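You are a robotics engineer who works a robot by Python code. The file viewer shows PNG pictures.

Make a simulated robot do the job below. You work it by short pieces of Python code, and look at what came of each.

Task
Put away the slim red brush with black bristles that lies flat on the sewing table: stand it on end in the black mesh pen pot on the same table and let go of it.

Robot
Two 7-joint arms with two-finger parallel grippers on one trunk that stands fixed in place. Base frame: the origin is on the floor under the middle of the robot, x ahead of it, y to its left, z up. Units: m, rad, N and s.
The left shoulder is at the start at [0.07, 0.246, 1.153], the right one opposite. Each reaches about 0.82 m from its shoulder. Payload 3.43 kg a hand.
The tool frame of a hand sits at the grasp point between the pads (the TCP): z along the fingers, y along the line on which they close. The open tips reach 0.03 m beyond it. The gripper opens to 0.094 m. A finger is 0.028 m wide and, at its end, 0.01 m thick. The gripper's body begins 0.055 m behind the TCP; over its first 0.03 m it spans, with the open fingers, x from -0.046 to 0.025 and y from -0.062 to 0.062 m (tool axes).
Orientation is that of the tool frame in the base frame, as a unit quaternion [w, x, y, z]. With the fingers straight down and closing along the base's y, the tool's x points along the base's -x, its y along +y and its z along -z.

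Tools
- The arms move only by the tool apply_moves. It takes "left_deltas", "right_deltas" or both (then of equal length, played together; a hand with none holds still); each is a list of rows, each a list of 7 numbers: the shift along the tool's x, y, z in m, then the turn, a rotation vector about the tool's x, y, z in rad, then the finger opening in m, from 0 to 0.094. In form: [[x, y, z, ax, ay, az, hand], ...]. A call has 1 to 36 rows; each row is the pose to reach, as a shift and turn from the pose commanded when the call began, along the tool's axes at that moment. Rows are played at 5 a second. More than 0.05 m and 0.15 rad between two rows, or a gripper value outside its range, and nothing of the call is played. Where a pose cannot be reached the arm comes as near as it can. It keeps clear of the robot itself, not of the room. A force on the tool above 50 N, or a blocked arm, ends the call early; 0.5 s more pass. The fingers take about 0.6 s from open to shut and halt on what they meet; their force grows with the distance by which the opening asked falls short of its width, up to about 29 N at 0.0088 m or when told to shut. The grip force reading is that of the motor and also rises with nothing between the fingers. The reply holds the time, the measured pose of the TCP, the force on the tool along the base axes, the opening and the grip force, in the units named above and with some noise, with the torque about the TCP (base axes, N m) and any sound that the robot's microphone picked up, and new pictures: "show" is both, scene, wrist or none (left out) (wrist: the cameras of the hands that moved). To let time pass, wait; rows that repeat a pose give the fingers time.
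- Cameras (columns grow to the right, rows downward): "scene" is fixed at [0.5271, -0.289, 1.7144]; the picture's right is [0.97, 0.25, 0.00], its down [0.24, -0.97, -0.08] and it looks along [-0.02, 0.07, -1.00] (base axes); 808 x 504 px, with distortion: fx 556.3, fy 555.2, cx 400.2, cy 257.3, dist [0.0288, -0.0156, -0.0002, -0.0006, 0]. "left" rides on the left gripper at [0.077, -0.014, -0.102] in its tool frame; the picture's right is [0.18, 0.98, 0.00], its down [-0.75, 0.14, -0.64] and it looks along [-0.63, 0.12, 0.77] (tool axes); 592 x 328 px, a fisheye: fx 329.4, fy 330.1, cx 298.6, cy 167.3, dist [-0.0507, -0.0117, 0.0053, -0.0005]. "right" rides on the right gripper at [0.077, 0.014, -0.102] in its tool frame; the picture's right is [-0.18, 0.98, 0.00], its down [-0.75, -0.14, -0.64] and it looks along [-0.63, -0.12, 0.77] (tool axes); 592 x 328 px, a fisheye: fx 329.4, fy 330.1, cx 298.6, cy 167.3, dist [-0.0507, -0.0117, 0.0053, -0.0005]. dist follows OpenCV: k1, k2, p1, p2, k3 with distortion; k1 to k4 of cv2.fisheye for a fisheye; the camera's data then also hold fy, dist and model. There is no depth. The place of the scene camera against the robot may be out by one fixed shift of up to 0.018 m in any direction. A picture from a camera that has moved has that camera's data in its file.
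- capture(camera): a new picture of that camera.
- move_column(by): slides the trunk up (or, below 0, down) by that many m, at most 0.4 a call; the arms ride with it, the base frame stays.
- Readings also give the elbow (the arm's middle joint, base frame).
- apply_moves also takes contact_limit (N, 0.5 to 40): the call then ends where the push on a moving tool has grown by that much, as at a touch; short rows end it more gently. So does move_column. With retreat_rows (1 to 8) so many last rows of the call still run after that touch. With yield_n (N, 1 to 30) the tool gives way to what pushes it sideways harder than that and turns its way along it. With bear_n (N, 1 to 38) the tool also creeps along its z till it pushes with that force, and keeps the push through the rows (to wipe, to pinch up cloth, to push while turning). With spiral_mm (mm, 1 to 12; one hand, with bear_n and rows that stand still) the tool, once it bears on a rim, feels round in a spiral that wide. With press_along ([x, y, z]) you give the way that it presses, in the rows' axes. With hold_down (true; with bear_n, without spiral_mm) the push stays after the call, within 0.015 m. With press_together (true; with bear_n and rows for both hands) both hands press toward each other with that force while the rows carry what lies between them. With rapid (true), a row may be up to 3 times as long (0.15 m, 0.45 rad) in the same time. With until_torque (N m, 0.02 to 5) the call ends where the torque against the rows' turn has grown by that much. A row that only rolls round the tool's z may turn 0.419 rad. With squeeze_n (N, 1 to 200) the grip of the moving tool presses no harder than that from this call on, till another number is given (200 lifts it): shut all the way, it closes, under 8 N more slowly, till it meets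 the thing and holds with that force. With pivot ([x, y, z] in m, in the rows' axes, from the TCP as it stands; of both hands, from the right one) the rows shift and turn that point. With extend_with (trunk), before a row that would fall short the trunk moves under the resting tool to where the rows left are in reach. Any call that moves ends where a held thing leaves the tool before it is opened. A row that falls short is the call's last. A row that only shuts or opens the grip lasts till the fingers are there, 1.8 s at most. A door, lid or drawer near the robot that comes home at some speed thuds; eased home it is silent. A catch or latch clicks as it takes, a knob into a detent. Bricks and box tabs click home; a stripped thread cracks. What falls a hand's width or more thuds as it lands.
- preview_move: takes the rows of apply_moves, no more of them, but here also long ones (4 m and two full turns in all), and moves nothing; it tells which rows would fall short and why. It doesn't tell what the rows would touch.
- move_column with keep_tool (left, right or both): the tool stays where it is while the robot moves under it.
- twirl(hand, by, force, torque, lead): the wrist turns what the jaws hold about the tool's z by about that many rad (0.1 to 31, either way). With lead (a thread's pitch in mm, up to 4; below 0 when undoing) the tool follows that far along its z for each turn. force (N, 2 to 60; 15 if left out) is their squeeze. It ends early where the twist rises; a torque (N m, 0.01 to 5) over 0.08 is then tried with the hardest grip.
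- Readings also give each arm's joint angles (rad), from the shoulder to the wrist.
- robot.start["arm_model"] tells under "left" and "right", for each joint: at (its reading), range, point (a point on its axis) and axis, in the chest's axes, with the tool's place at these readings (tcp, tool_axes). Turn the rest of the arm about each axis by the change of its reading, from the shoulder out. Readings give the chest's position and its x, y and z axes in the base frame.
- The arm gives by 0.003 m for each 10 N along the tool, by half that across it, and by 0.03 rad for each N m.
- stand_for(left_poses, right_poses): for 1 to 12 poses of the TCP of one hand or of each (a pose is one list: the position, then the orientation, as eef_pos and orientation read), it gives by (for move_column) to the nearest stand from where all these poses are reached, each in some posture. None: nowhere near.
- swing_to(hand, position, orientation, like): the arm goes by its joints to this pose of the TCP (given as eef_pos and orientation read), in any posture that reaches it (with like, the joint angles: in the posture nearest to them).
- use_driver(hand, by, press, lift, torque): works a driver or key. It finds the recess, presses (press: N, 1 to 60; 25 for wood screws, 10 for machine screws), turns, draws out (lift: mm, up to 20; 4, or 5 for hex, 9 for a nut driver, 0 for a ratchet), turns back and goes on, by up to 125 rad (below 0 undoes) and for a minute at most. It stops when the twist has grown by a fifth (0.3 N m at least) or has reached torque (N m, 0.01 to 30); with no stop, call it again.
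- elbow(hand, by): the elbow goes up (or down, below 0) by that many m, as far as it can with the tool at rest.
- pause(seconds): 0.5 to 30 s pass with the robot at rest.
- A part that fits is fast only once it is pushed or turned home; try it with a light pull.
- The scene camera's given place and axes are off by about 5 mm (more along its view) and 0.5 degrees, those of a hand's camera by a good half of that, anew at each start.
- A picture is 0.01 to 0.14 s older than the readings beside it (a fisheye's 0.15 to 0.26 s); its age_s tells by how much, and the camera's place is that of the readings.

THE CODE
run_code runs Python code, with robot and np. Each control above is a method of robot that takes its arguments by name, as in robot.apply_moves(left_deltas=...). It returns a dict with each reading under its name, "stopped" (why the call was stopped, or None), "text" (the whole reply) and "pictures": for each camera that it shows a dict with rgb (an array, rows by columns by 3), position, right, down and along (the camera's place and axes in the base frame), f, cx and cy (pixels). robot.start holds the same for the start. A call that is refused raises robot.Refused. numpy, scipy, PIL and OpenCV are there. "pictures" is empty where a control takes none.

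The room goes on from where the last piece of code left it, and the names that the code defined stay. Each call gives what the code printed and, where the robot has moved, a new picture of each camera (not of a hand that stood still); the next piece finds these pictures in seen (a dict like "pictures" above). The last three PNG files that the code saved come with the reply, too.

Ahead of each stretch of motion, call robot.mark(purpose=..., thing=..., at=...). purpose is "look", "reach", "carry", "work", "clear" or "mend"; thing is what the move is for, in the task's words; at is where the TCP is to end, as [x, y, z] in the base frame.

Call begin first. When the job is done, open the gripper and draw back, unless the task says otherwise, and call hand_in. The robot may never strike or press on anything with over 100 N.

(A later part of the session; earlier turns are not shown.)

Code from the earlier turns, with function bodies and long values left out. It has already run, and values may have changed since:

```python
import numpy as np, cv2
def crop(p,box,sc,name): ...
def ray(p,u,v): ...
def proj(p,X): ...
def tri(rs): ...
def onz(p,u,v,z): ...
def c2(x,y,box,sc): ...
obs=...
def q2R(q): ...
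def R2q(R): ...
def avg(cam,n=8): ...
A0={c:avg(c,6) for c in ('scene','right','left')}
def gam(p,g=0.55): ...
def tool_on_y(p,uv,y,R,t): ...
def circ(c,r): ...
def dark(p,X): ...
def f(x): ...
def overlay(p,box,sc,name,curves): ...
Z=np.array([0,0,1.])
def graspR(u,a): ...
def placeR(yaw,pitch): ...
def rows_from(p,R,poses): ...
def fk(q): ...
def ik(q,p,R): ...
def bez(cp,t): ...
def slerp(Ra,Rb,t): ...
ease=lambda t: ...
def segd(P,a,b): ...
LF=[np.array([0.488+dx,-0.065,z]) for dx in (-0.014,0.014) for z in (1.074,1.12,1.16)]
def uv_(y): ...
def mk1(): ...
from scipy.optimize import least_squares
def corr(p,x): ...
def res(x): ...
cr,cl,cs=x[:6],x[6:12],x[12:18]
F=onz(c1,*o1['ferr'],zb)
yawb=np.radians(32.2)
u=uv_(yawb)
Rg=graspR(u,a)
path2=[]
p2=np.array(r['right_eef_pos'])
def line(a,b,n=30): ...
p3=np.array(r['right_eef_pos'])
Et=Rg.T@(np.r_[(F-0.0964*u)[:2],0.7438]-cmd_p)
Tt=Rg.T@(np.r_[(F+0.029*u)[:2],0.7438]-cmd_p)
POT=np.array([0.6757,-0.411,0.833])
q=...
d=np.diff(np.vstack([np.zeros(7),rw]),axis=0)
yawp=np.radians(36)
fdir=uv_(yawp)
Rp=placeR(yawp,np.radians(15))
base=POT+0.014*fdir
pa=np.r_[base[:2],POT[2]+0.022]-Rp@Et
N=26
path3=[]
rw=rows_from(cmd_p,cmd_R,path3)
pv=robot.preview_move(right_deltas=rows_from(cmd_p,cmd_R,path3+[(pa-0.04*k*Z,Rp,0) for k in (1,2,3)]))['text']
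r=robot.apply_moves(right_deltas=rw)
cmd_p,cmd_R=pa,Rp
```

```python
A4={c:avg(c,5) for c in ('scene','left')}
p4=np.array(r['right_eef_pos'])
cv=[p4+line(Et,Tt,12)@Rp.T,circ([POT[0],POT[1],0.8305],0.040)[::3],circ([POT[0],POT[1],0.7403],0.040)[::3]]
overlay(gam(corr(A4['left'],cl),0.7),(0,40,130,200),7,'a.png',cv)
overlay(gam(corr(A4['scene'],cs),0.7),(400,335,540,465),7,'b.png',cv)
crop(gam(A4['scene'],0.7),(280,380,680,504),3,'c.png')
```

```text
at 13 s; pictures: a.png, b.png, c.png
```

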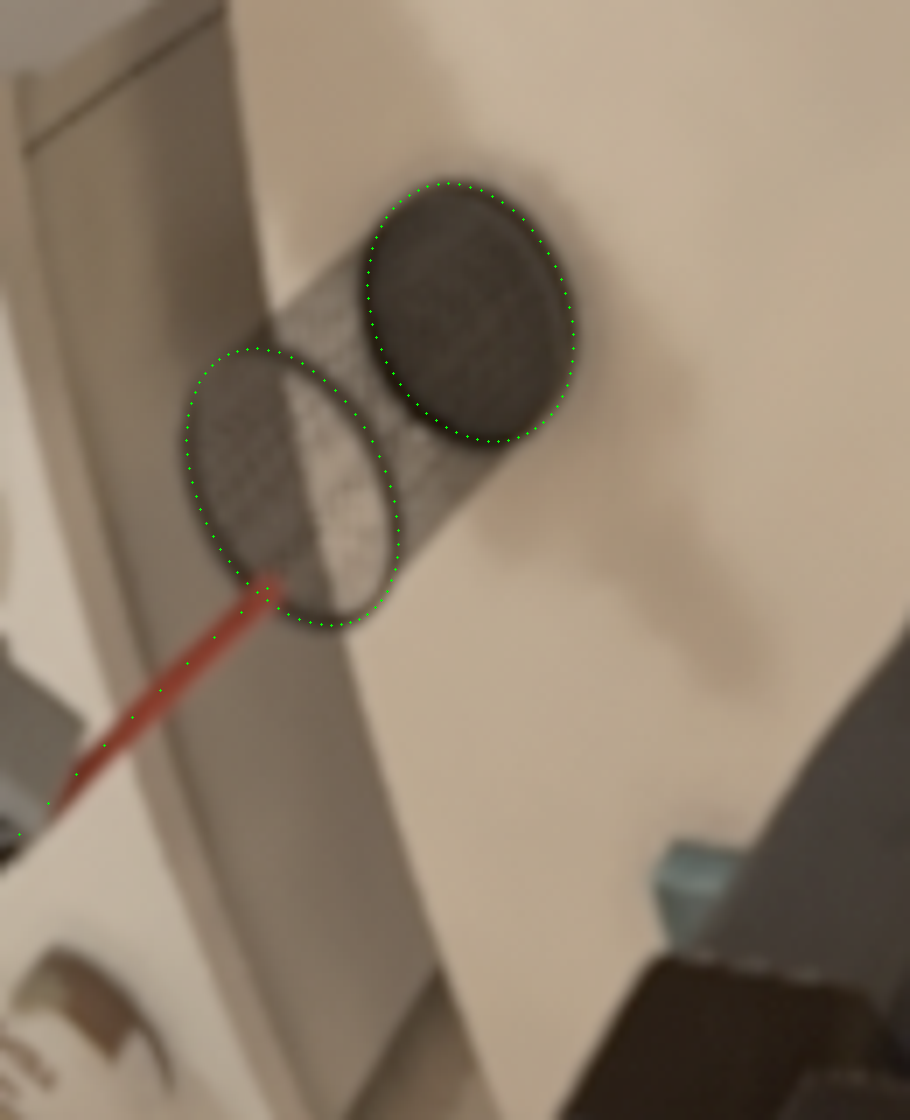

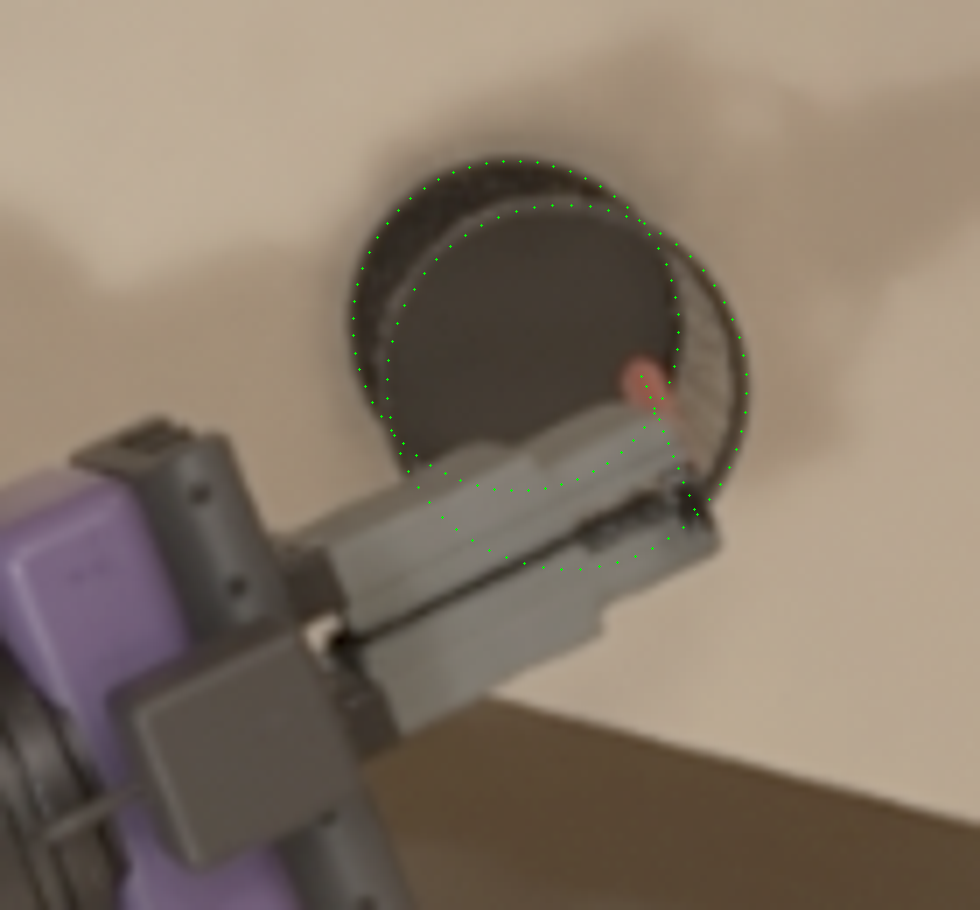

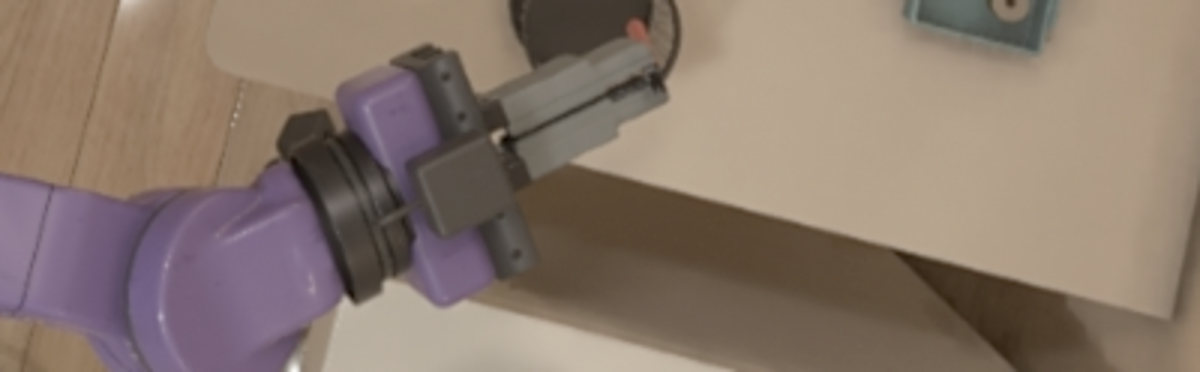

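```python
print(tri([ray(corr(A0['scene'],cs),396,470),ray(corr(A0['left'],cl),3,50.5)]))
pb=pa-0.112*Z
print('tcp',pb,'wrist',pb+Rp@[0,0,-0.19],'cam',pb+Rp@[0.077,0.014,-0.102],'cam low',pb+Rp@[0.105,0.014,-0.11])
for zt in (0.03,0,-0.015,-0.03): 
    X=pb+Rp@[0.014,0,zt]; print(zt,X,(X-POT)@fdir)
```

```text
(array([ 0.5846, -0.581 ,  0.7628]), [0.0025, 0.0025])
tcp [ 0.6562 -0.4251  0.8396] wrist [ 0.5078 -0.533   0.8887] cam [ 0.5522 -0.4834  0.7916] cam low [ 0.5401 -0.4922  0.7666]
0.03 [ 0.6767 -0.4102  0.8183] 0.001294140433851116
0 [ 0.6533 -0.4273  0.826 ] -0.027683634354820977
-0.015 [ 0.6416 -0.4358  0.8299] -0.042172521749156956
-0.03 [ 0.6299 -0.4443  0.8338] -0.05666140914349303
at 13 s; pictures: none, as the robot has not moved
```

```python
Rq=placeR(yawp,np.radians(15.5))
e0=cmd_p+cmd_R@Et; e1=np.r_[(POT+0.018*fdir)[:2],0.757]
N=9; path4=[]
for t in np.arange(1,N+1)/N:
    s=ease(t); R=slerp(cmd_R,Rq,s); path4.append((e0*(1-s)+e1*s-R@Et,R,0.0))
robot.mark(purpose="carry",thing="slim red brush with black bristles",at=[float(v) for v in path4[-1][0]-0.01*Z])
r=robot.apply_moves(right_deltas=rows_from(cmd_p,cmd_R,path4)); print(r['text'])
cmd_p,cmd_R=path4[-1][:2]
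A5={c:avg(c,5) for c in ('scene','left','right')}
p5=np.array(r['right_eef_pos'])
cv=[p5+line(Et,Tt,12)@cmd_R.T,circ([POT[0],POT[1],0.8305],0.040)[::3],circ([POT[0],POT[1],0.7403],0.040)[::3]]
overlay(gam(corr(A5['left'],cl),0.7),(0,30,130,160),7,'a.png',cv)
overlay(gam(corr(A5['right'],cr),0.7),(150,0,450,230),4,'b.png',cv)
```

```text
clock: 15.7
left_eef_pos: [0.4882, -0.003, 1.1039]
left_orientation: [0.0, 0.0, 1.0, 0.0]
left_contact_force: [-0.6, -0.4, -1.5]
left_torque: [0.02, -0.01, 0.02]
left_grip_width: 0.094
left_grip_force: 0.0
left_joint angles: [2.609, -0.11, 0.628, 1.45, 0.166, -1.422, 1.096]
left_elbow: [0.2365, 0.1984, 1.3876]
right_eef_pos: [0.6602, -0.4225, 0.8529]
right_orientation: [0.574, -0.25, 0.757, 0.187]
right_contact_force: [-0.3, 0.4, 0.4]
right_torque: [-0.03, 0.0, -0.02]
right_grip_width: 0.0069
right_grip_force: 22.2
right_joint angles: [0.665, 0.939, 2.316, 0.958, 2.482, 0.829, 1.189]
right_elbow: [0.2027, -0.4664, 1.0179]
right joints allow a turn about the tool's z of: [1.92, -4.189]
trunk travel left (down, up): [-0.734, 0.106]
chest position: [0.0001, -0.0003, 1.1536]
chest axes: [[1.0, 0.0, -0.0001], [0.0, 1.0, 0.0002], [0.0001, -0.0002, 1.0]]
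at 16 s; pictures: scene, right, a.png, b.png
```

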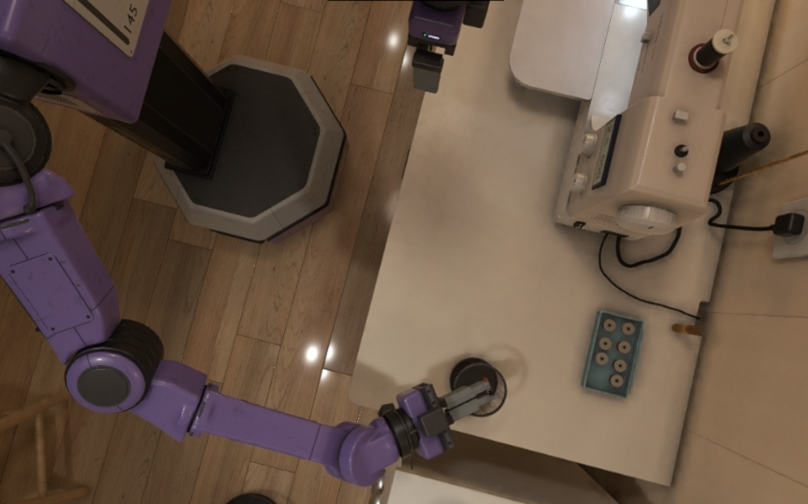

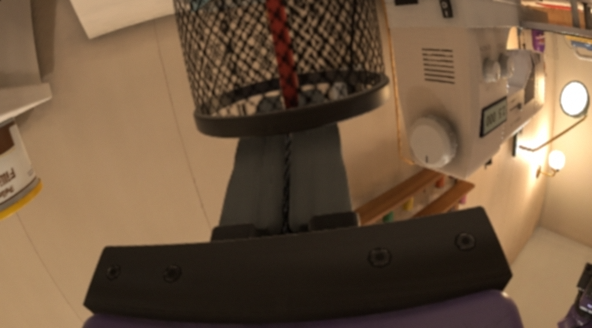

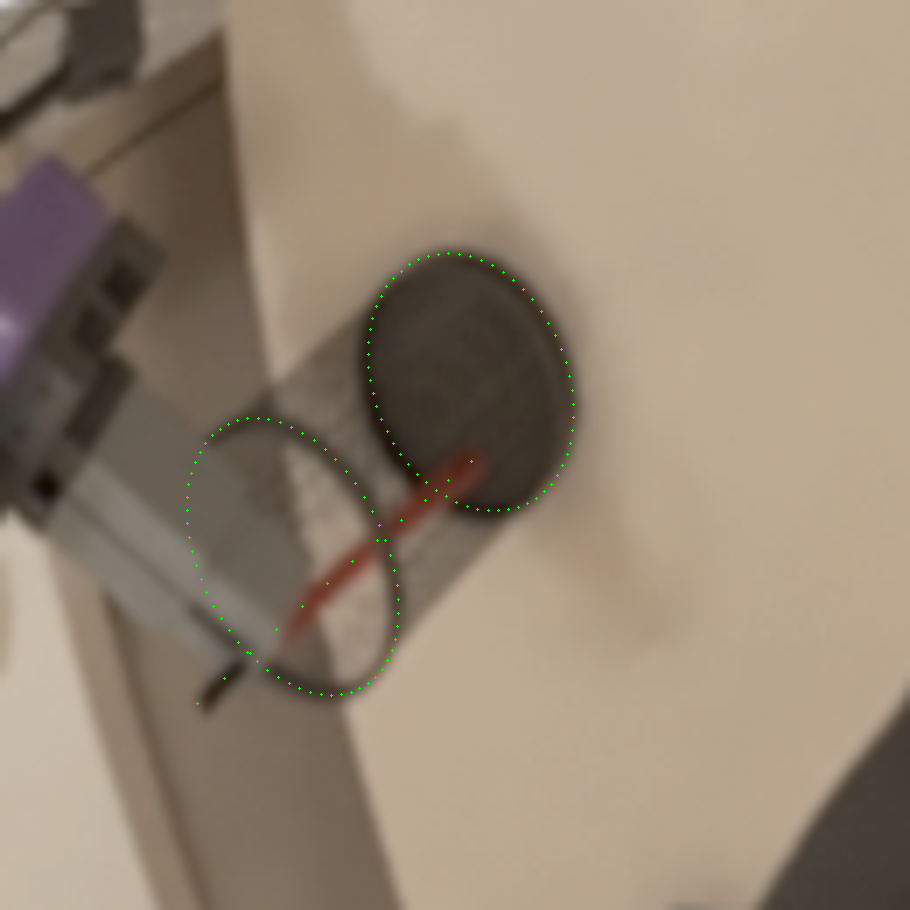

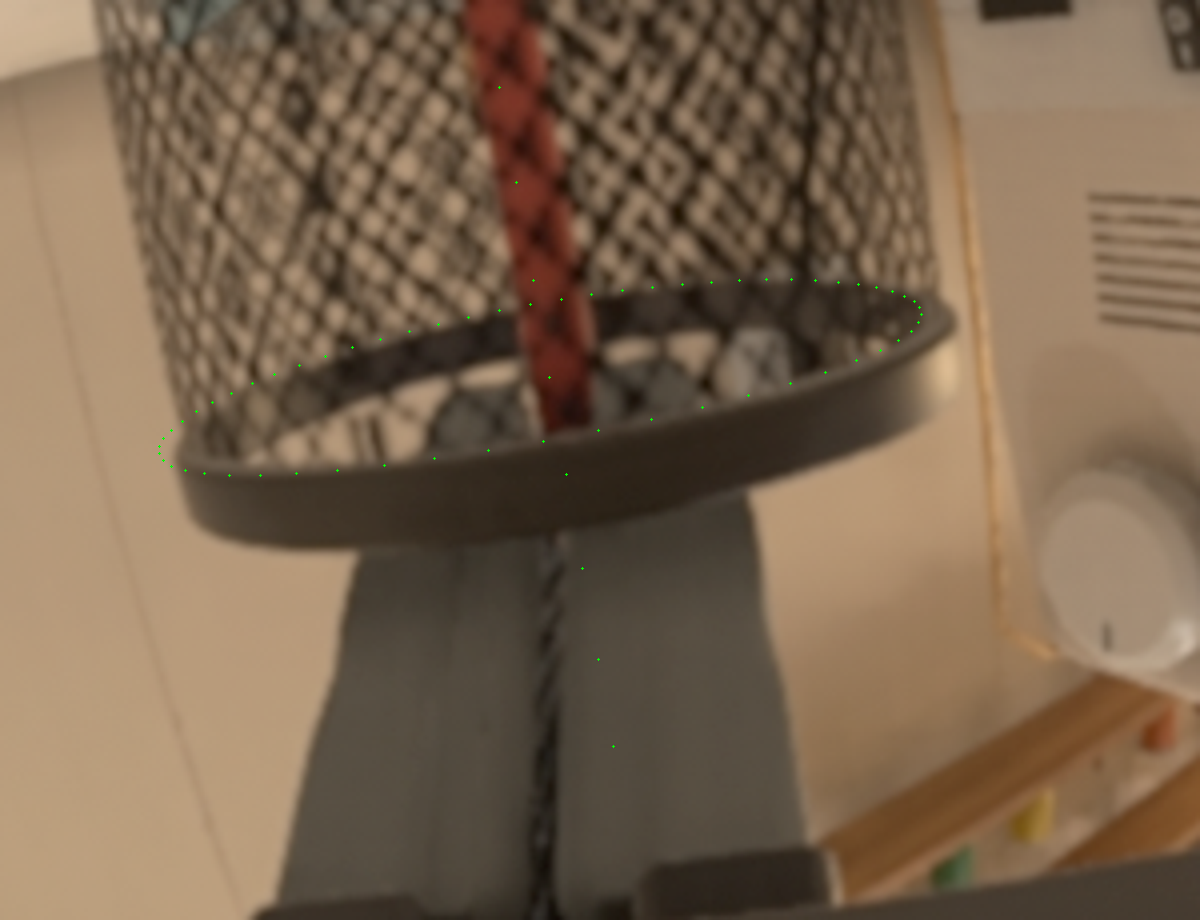

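```python
c5=corr(A5['right'],cr)
lowe=[c2(*xy,(150,0),4) for xy in [(178,458),(230,478),(340,474),(480,455),(650,421),(800,385),(900,352),(956,322)]]
tope=[c2(*xy,(150,0),4) for xy in [(192,522),(240,543),(320,550),(450,543),(560,528),(700,502),(800,474),(900,436),(950,403)]]
farl=[c2(*xy,(150,0),4) for xy in [(360,350),(480,318),(650,290),(780,281)]]
fart=[c2(*xy,(150,0),4) for xy in [(300,425),(400,385),(500,360),(620,338),(740,328)]]
th=np.linspace(0,2*np.pi,1440,endpoint=False)
def dist(X,uvs):
    q=proj(c5,X); return [np.linalg.norm(q-np.array(w),axis=1).min() for w in uvs]
def rr(x):
    return np.r_[dist(circ([x[0],x[1],x[2]],x[4]),lowe),dist(circ([x[0],x[1],x[3]],x[4]),tope),dist(circ([x[0],x[1],x[2]],x[4]-.001),farl),dist(circ([x[0],x[1],x[3]],x[4]-.0025),fart),(x[4]-.0412)/.0005,((np.r_[x[:2],0]-POT)@fdir)/.003]
s=least_squares(rr,[POT[0],POT[1],.83,.838,.041],x_scale=1e-3,diff_step=1e-4); print(s.x,s.fun.round(1))
PC=np.r_[s.x[:2],s.x[3]]; side=np.cross(Z,fdir)
e=p5+cmd_R@Et; print('end',e,(e-PC)@fdir,(e-PC)@side)
def gap(p,R,w):
    X=(circ(PC,s.x[4]-.0025)-p)@R
    m=((np.abs(X[:,1])<w/2+0.018)&(X[:,2]<0.006))|((np.abs(X[:,1])<w/2+0.011)&(X[:,2]<0.03))
    return (X[m,0]-0.014).min()
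for w in (0.007,0.014,0.02): print(w,gap(p5,cmd_R,w))
```

```text
[ 0.6742 -0.4089  0.8305  0.837   0.0411] [ 0.6  1.1  0.6  0.1  1.1  1.3  1.1  0.4  0.1  0.1  0.2  0.2  0.2  0.5
  0.3  0.3  0.1  0.7  0.7  0.9  1.   0.1  0.6  0.3  0.5  0.4 -0.1 -0. ]
end [ 0.6903 -0.4006  0.756 ] 0.017927979939181715 -0.002764416913102661
0.007 0.004178246825100965
0.014 0.003330524805577382
0.02 0.002375384677627523
at 16 s; pictures: none, as the robot has not moved
```

```python
Rf=placeR(yawp,np.radians(15.5)); b=0.022
for z in np.arange(0.757,0.740,-0.0005):
    ef=np.r_[(PC+b*fdir)[:2],z]
    if gap(ef-Rf@Et,Rf,0.015)<0.0015: break
print(ef,gap(ef-Rf@Et,Rf,0.015))
pf=ef-Rf@Et
path5=[(cmd_p*(1-s)+pf*s,Rf,0.0) for s in (0.4,0.75,1.0)]
robot.mark(purpose="carry",thing="slim red brush with black bristles",at=[float(v) for v in pf])
r=robot.apply_moves(right_deltas=rows_from(cmd_p,cmd_R,path5),contact_limit=2.0); print(r['text'])
print('end',np.array(r['right_eef_pos'])+q2R(r['right_orientation'])@Et)
```

```text
[ 0.692 -0.396  0.752] 0.0011065486387222493
clock: 16.7
left_eef_pos: [0.4883, -0.003, 1.1038]
left_orientation: [0.0, 0.0, 1.0, 0.0]
left_contact_force: [0.1, -0.7, -0.2]
left_torque: [-0.01, 0.0, 0.0]
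left_grip_width: 0.094
left_grip_force: 0.0
left_joint angles: [2.609, -0.11, 0.628, 1.45, 0.166, -1.422, 1.096]
left_elbow: [0.2365, 0.1984, 1.3876]
right_eef_pos: [0.6617, -0.4184, 0.8494]
right_orientation: [0.575, -0.248, 0.757, 0.185]
right_contact_force: [-0.1, -0.8, 0.1]
right_torque: [0.04, -0.01, -0.01]
right_grip_width: 0.0069
right_grip_force: 22.0
right_joint angles: [0.667, 0.923, 2.314, 0.948, 2.482, 0.824, 1.182]
right_elbow: [0.204, -0.4638, 1.016]
right joints allow a turn about the tool's z of: [1.92, -4.189]
trunk travel left (down, up): [-0.734, 0.106]
chest position: [0.0002, -0.0003, 1.1536]
chest axes: [[1.0, 0.0, -0.0002], [0.0, 1.0, 0.0002], [0.0002, -0.0002, 1.0]]
end [ 0.6919 -0.3971  0.7524]
at 17 s; pictures: scene, right
```

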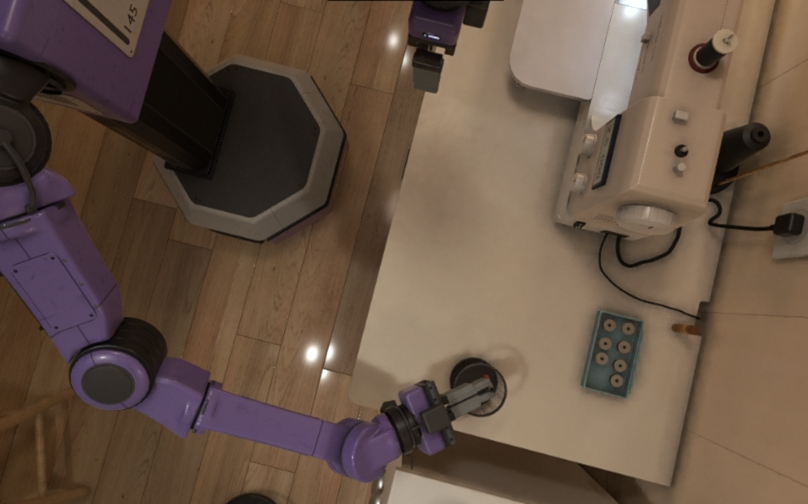

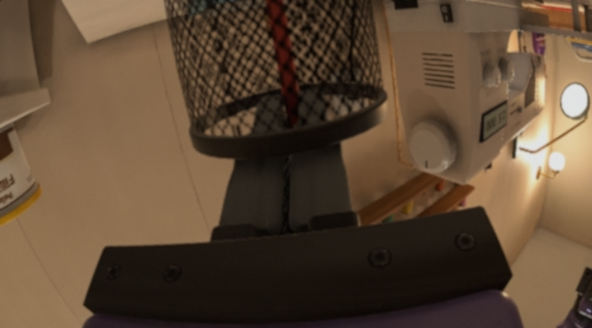

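```python
cmd_p,cmd_R=pf,Rf
robot.mark(purpose="clear",thing="slim red brush with black bristles",at=[float(v) for v in pf])
r=robot.apply_moves(right_deltas=[[0,0,0,0,0,0,0.015]]); print(r['text'])
A6={c:avg(c,3) for c in ('scene','left','right')}
crop(gam(A6['left'],0.7),(0,30,130,160),7,'a.png')
crop(gam(A6['scene'],0.7),(420,335,530,445),8,'b.png')
```

```text
clock: 17.2
left_eef_pos: [0.4882, -0.0029, 1.1039]
left_orientation: [0.0, 0.0, 1.0, 0.0]
left_contact_force: [0.1, -0.9, -0.3]
left_mean force: [-0.4, -0.23, -0.03]
left_torque: [0.01, -0.03, -0.01]
left_grip_width: 0.094
left_grip_force: 0.1
left_joint angles: [2.609, -0.11, 0.628, 1.45, 0.166, -1.422, 1.096]
left_elbow: [0.2365, 0.1984, 1.3876]
right_eef_pos: [0.662, -0.4187, 0.8488]
right_orientation: [0.574, -0.248, 0.758, 0.186]
right_contact_force: [0.7, 0.7, 0.4]
right_mean force: [0.35, -0.05, 0.75]
right_torque: [0.03, 0.0, -0.02]
right_grip_width: 0.0149
right_grip_force: 0.1
right_joint angles: [0.667, 0.923, 2.314, 0.949, 2.482, 0.822, 1.183]
right_elbow: [0.2017, -0.4654, 1.0163]
right joints allow a turn about the tool's z of: [1.92, -4.189]
trunk travel left (down, up): [-0.734, 0.106]
chest position: [0.0001, -0.0002, 1.1536]
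chest axes: [[1.0, 0.0, 0.0], [0.0, 1.0, 0.0002], [0.0, -0.0002, 1.0]]
at 18 s; pictures: scene, right, a.png, b.png
```

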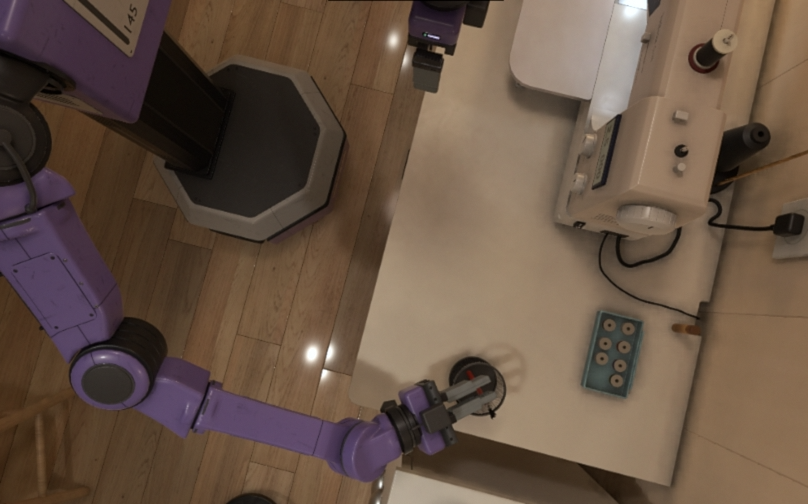

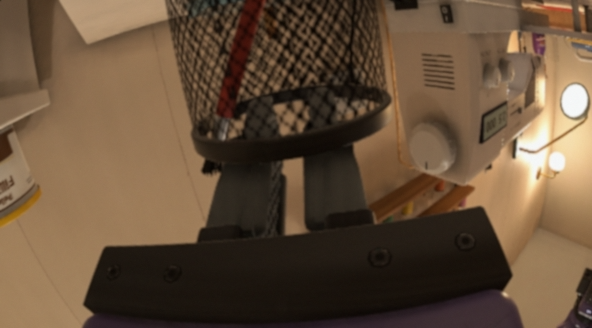

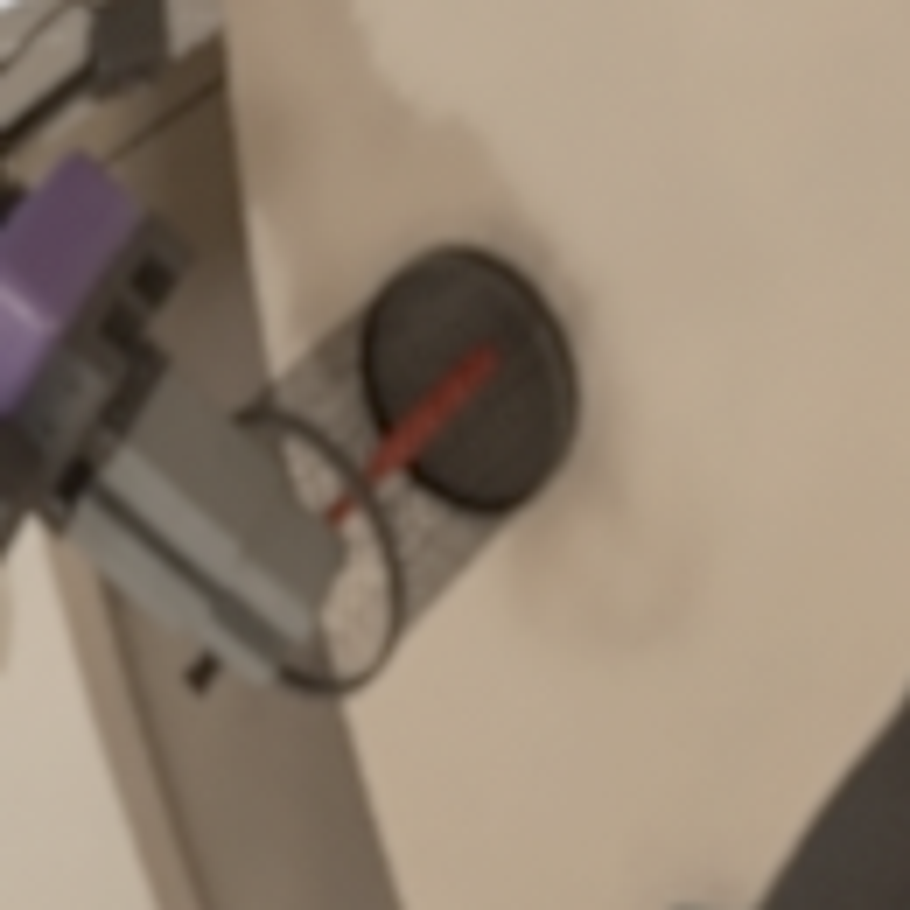

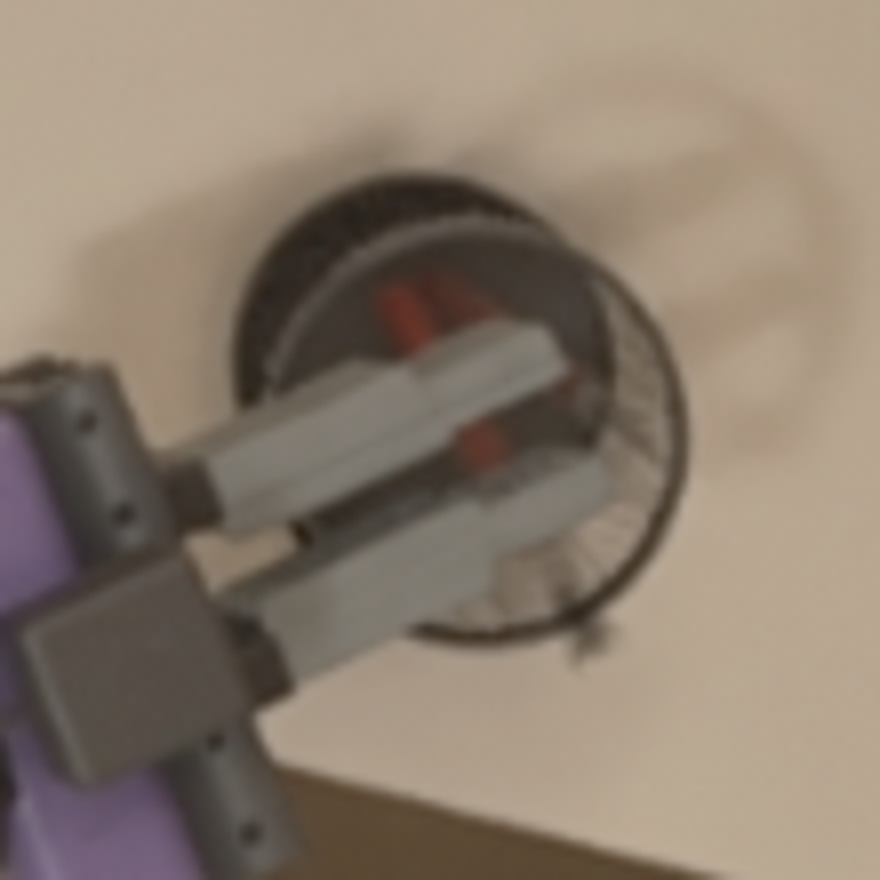

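```python
A7={c:avg(c,3) for c in ('scene','left','right')}
crop(gam(A7['left'],0.7),(0,30,130,160),7,'a.png')
crop(gam(A7['scene'],0.7),(420,335,530,445),8,'b.png')
crop(gam(A7['right'],0.7),(150,0,450,230),4,'c.png')
```

```text
at 18 s; pictures: a.png, b.png, c.png
```

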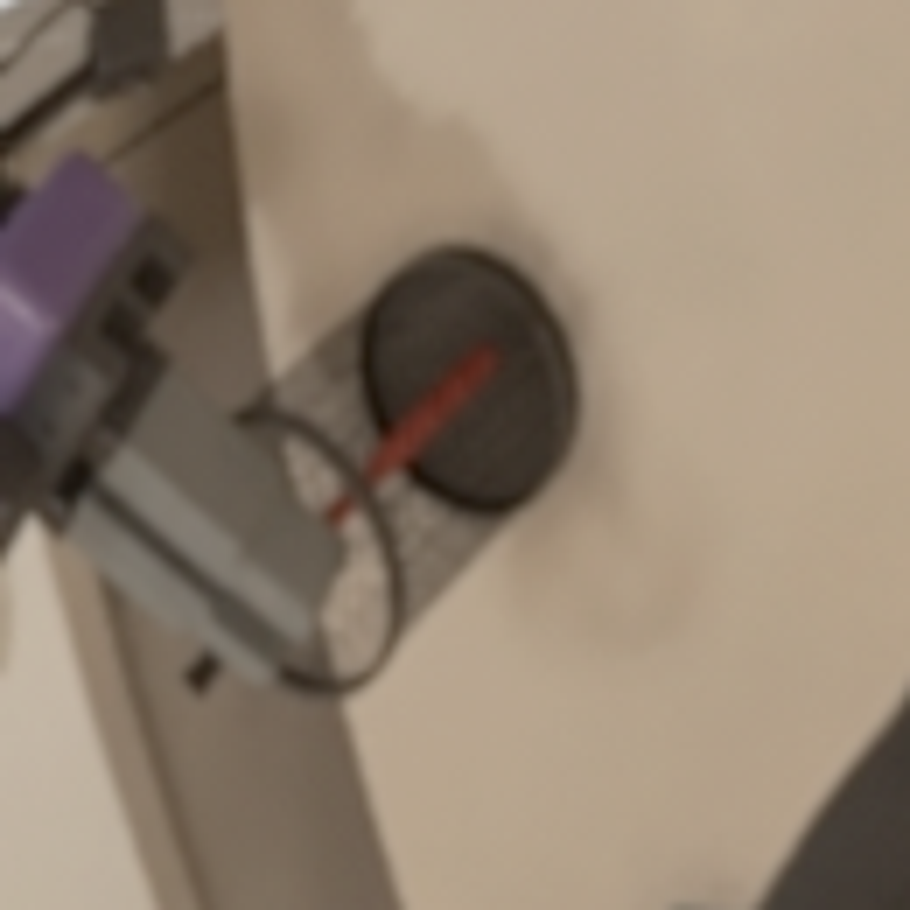

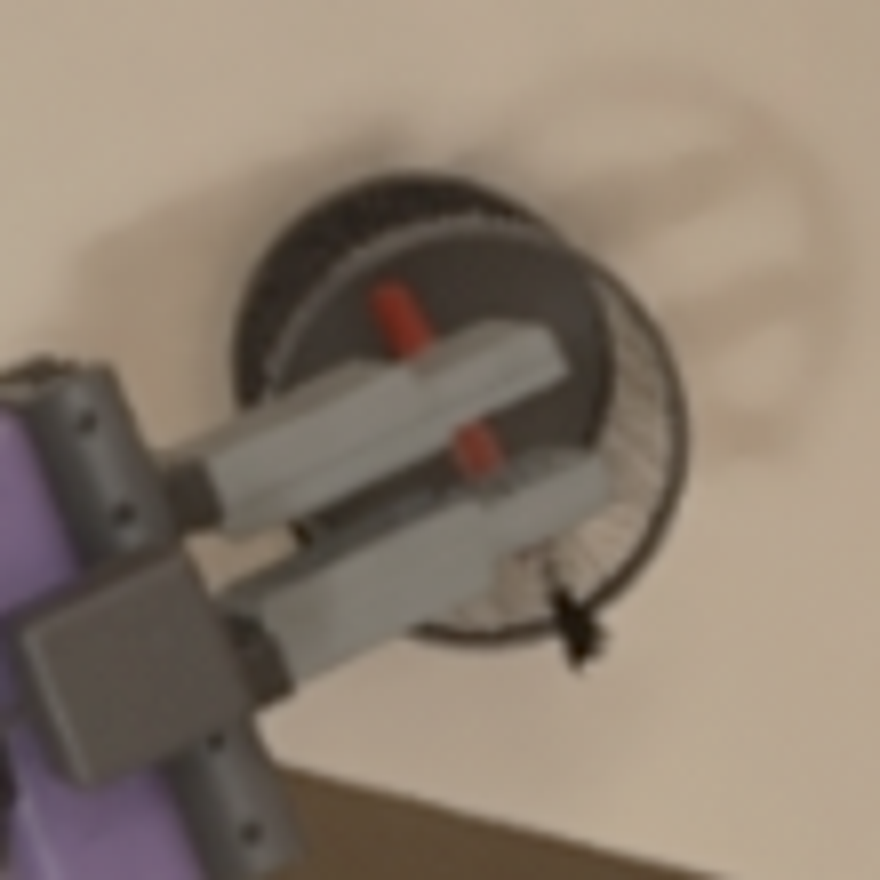

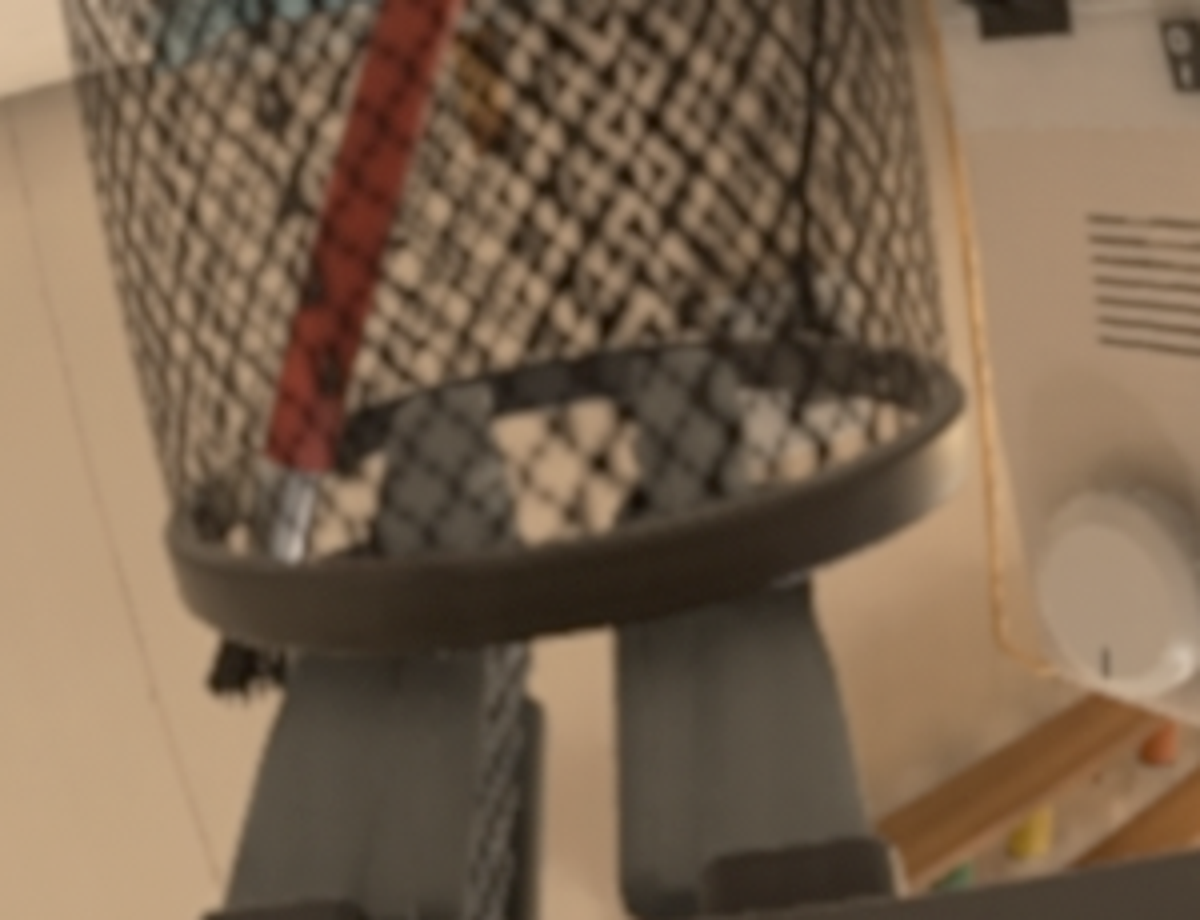

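```python
pe=cmd_p+0.11*Z-0.09*fdir
N=10; path6=[]
for t in np.arange(1,N+1)/N:
    p=bez([cmd_p,cmd_p+0.07*Z-0.01*fdir,pe],ease(t))
    path6.append((p,cmd_R,float(0.015+(0.094-0.015)*np.clip((p[2]-cmd_p[2]-0.05)/0.055,0,1))))
robot.mark(purpose="clear",thing="slim red brush with black bristles",at=[float(v) for v in pe])
r=robot.apply_moves(right_deltas=rows_from(cmd_p,cmd_R,path6)); print(r['text'])
cmd_p=pe
A8={c:avg(c,4) for c in ('scene','left')}
crop(gam(A8['left'],0.7),(0,30,130,160),7,'a.png')
crop(gam(A8['scene'],0.7),(420,335,530,445),8,'b.png')
```

```text
clock: 20.8
left_eef_pos: [0.4881, -0.003, 1.1039]
left_orientation: [0.0, 0.0, 1.0, 0.0]
left_contact_force: [-0.4, -0.1, 0.5]
left_torque: [0.0, 0.03, 0.03]
left_grip_width: 0.094
left_grip_force: 0.1
left_joint angles: [2.608, -0.11, 0.628, 1.45, 0.168, -1.422, 1.096]
left_elbow: [0.2365, 0.1984, 1.3876]
right_eef_pos: [0.5895, -0.4696, 0.9589]
right_orientation: [0.576, -0.247, 0.757, 0.185]
right_contact_force: [-0.7, 0.3, 0.0]
right_torque: [0.01, 0.02, 0.0]
right_grip_width: 0.094
right_grip_force: 0.0
right_joint angles: [0.478, 1.396, 2.41, 1.393, 2.726, 0.768, 1.278]
right_elbow: [0.1204, -0.5285, 1.1018]
right joints allow a turn about the tool's z of: [1.745, -4.189]
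trunk travel left (down, up): [-0.734, 0.106]
chest position: [0.0, -0.0003, 1.1536]
chest axes: [[1.0, 0.0, 0.0], [0.0, 1.0, 0.0002], [0.0, -0.0002, 1.0]]
at 21 s; pictures: scene, right, a.png, b.png
```

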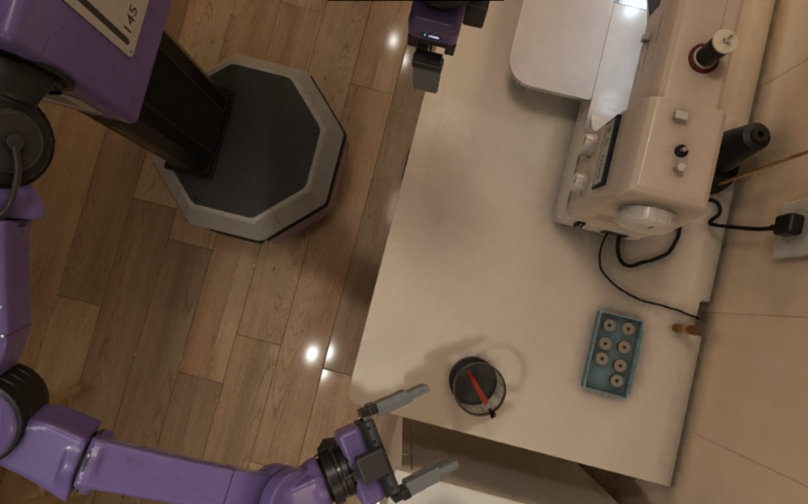

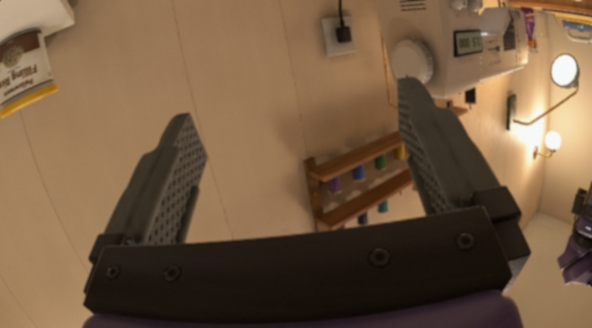

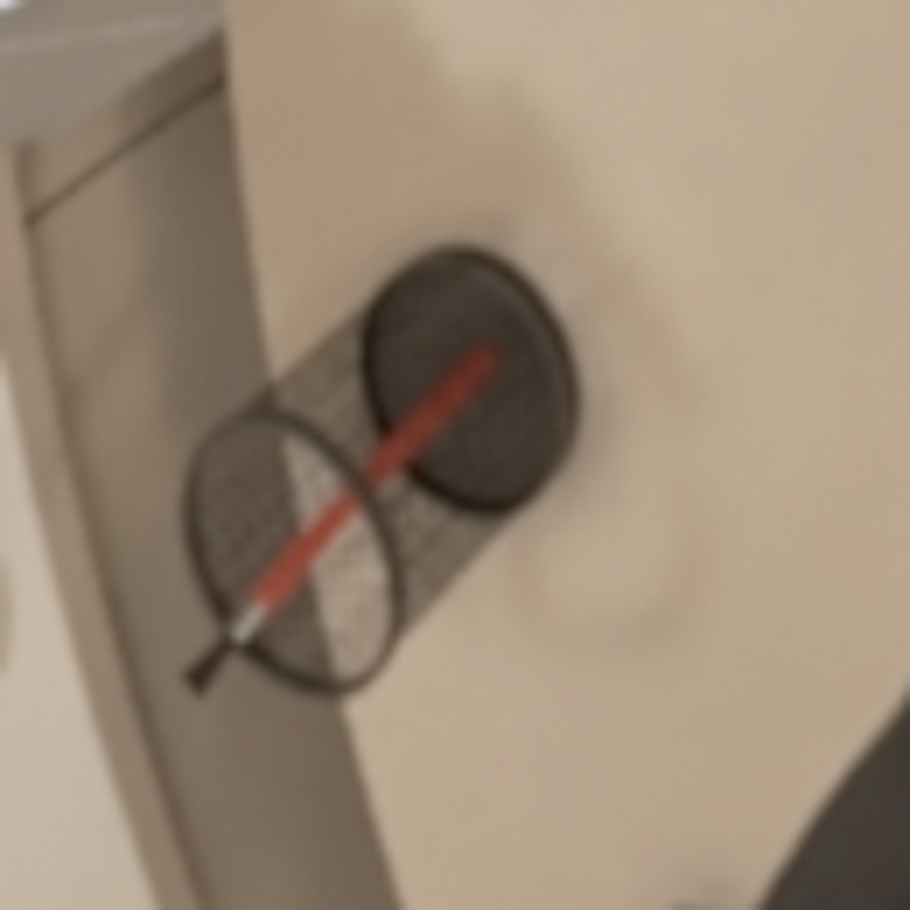

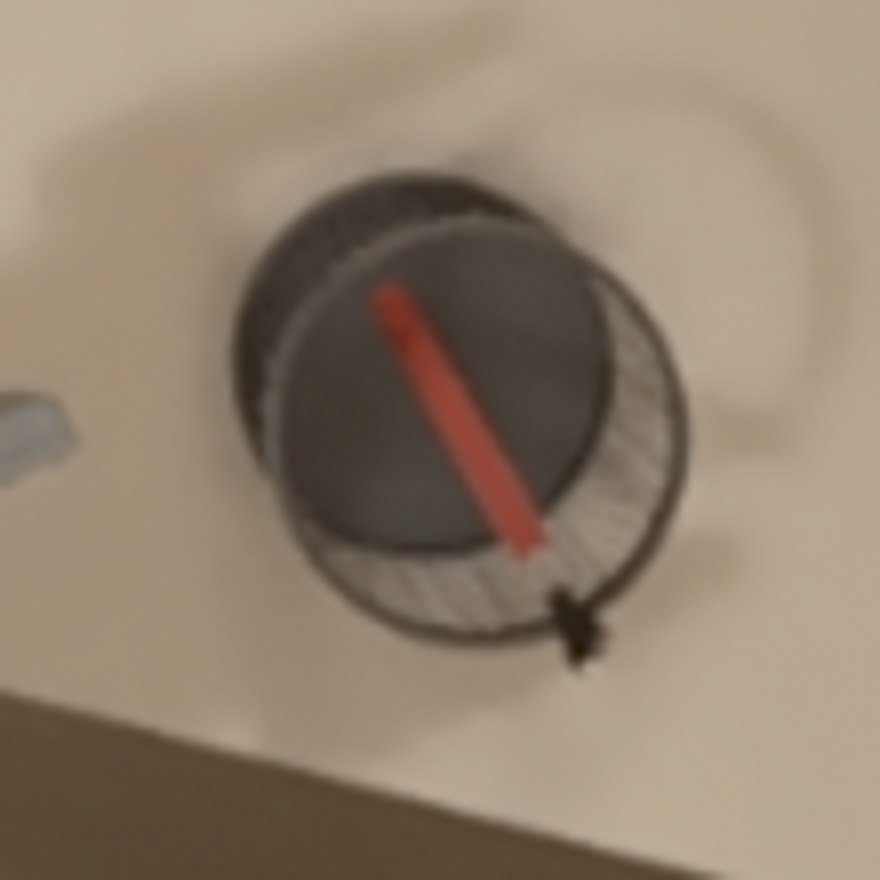

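```python
sc_,lf_=corr(A8['scene'],cs),corr(A8['left'],cl)
B,_=tri([ray(sc_,*c2(388,296,(420,335),8)),ray(lf_,*c2(488,356,(0,30),7))])
Tp,_=tri([ray(sc_,*c2(585,650,(420,335),8)),ray(lf_,*c2(193,686,(0,30),7))])
d=Tp-B; print(B,Tp,np.linalg.norm(d),np.degrees(np.arccos(d[2]/np.linalg.norm(d))))
print('pot shift',onz(sc_,*c2(477,431,(420,335),8),0.835)-onz(sc_,*obs['pott']['scene'],0.835))
```

```text
[ 0.6631 -0.3969  0.7454] [ 0.6999 -0.4411  0.8523] 0.12138331084798233 28.27742986648015
pot shift [-0.0019  0.0013  0.    ]
at 21 s; pictures: none, as the robot has not moved
```

Request:
hand_in()

```text
Handed in.
```

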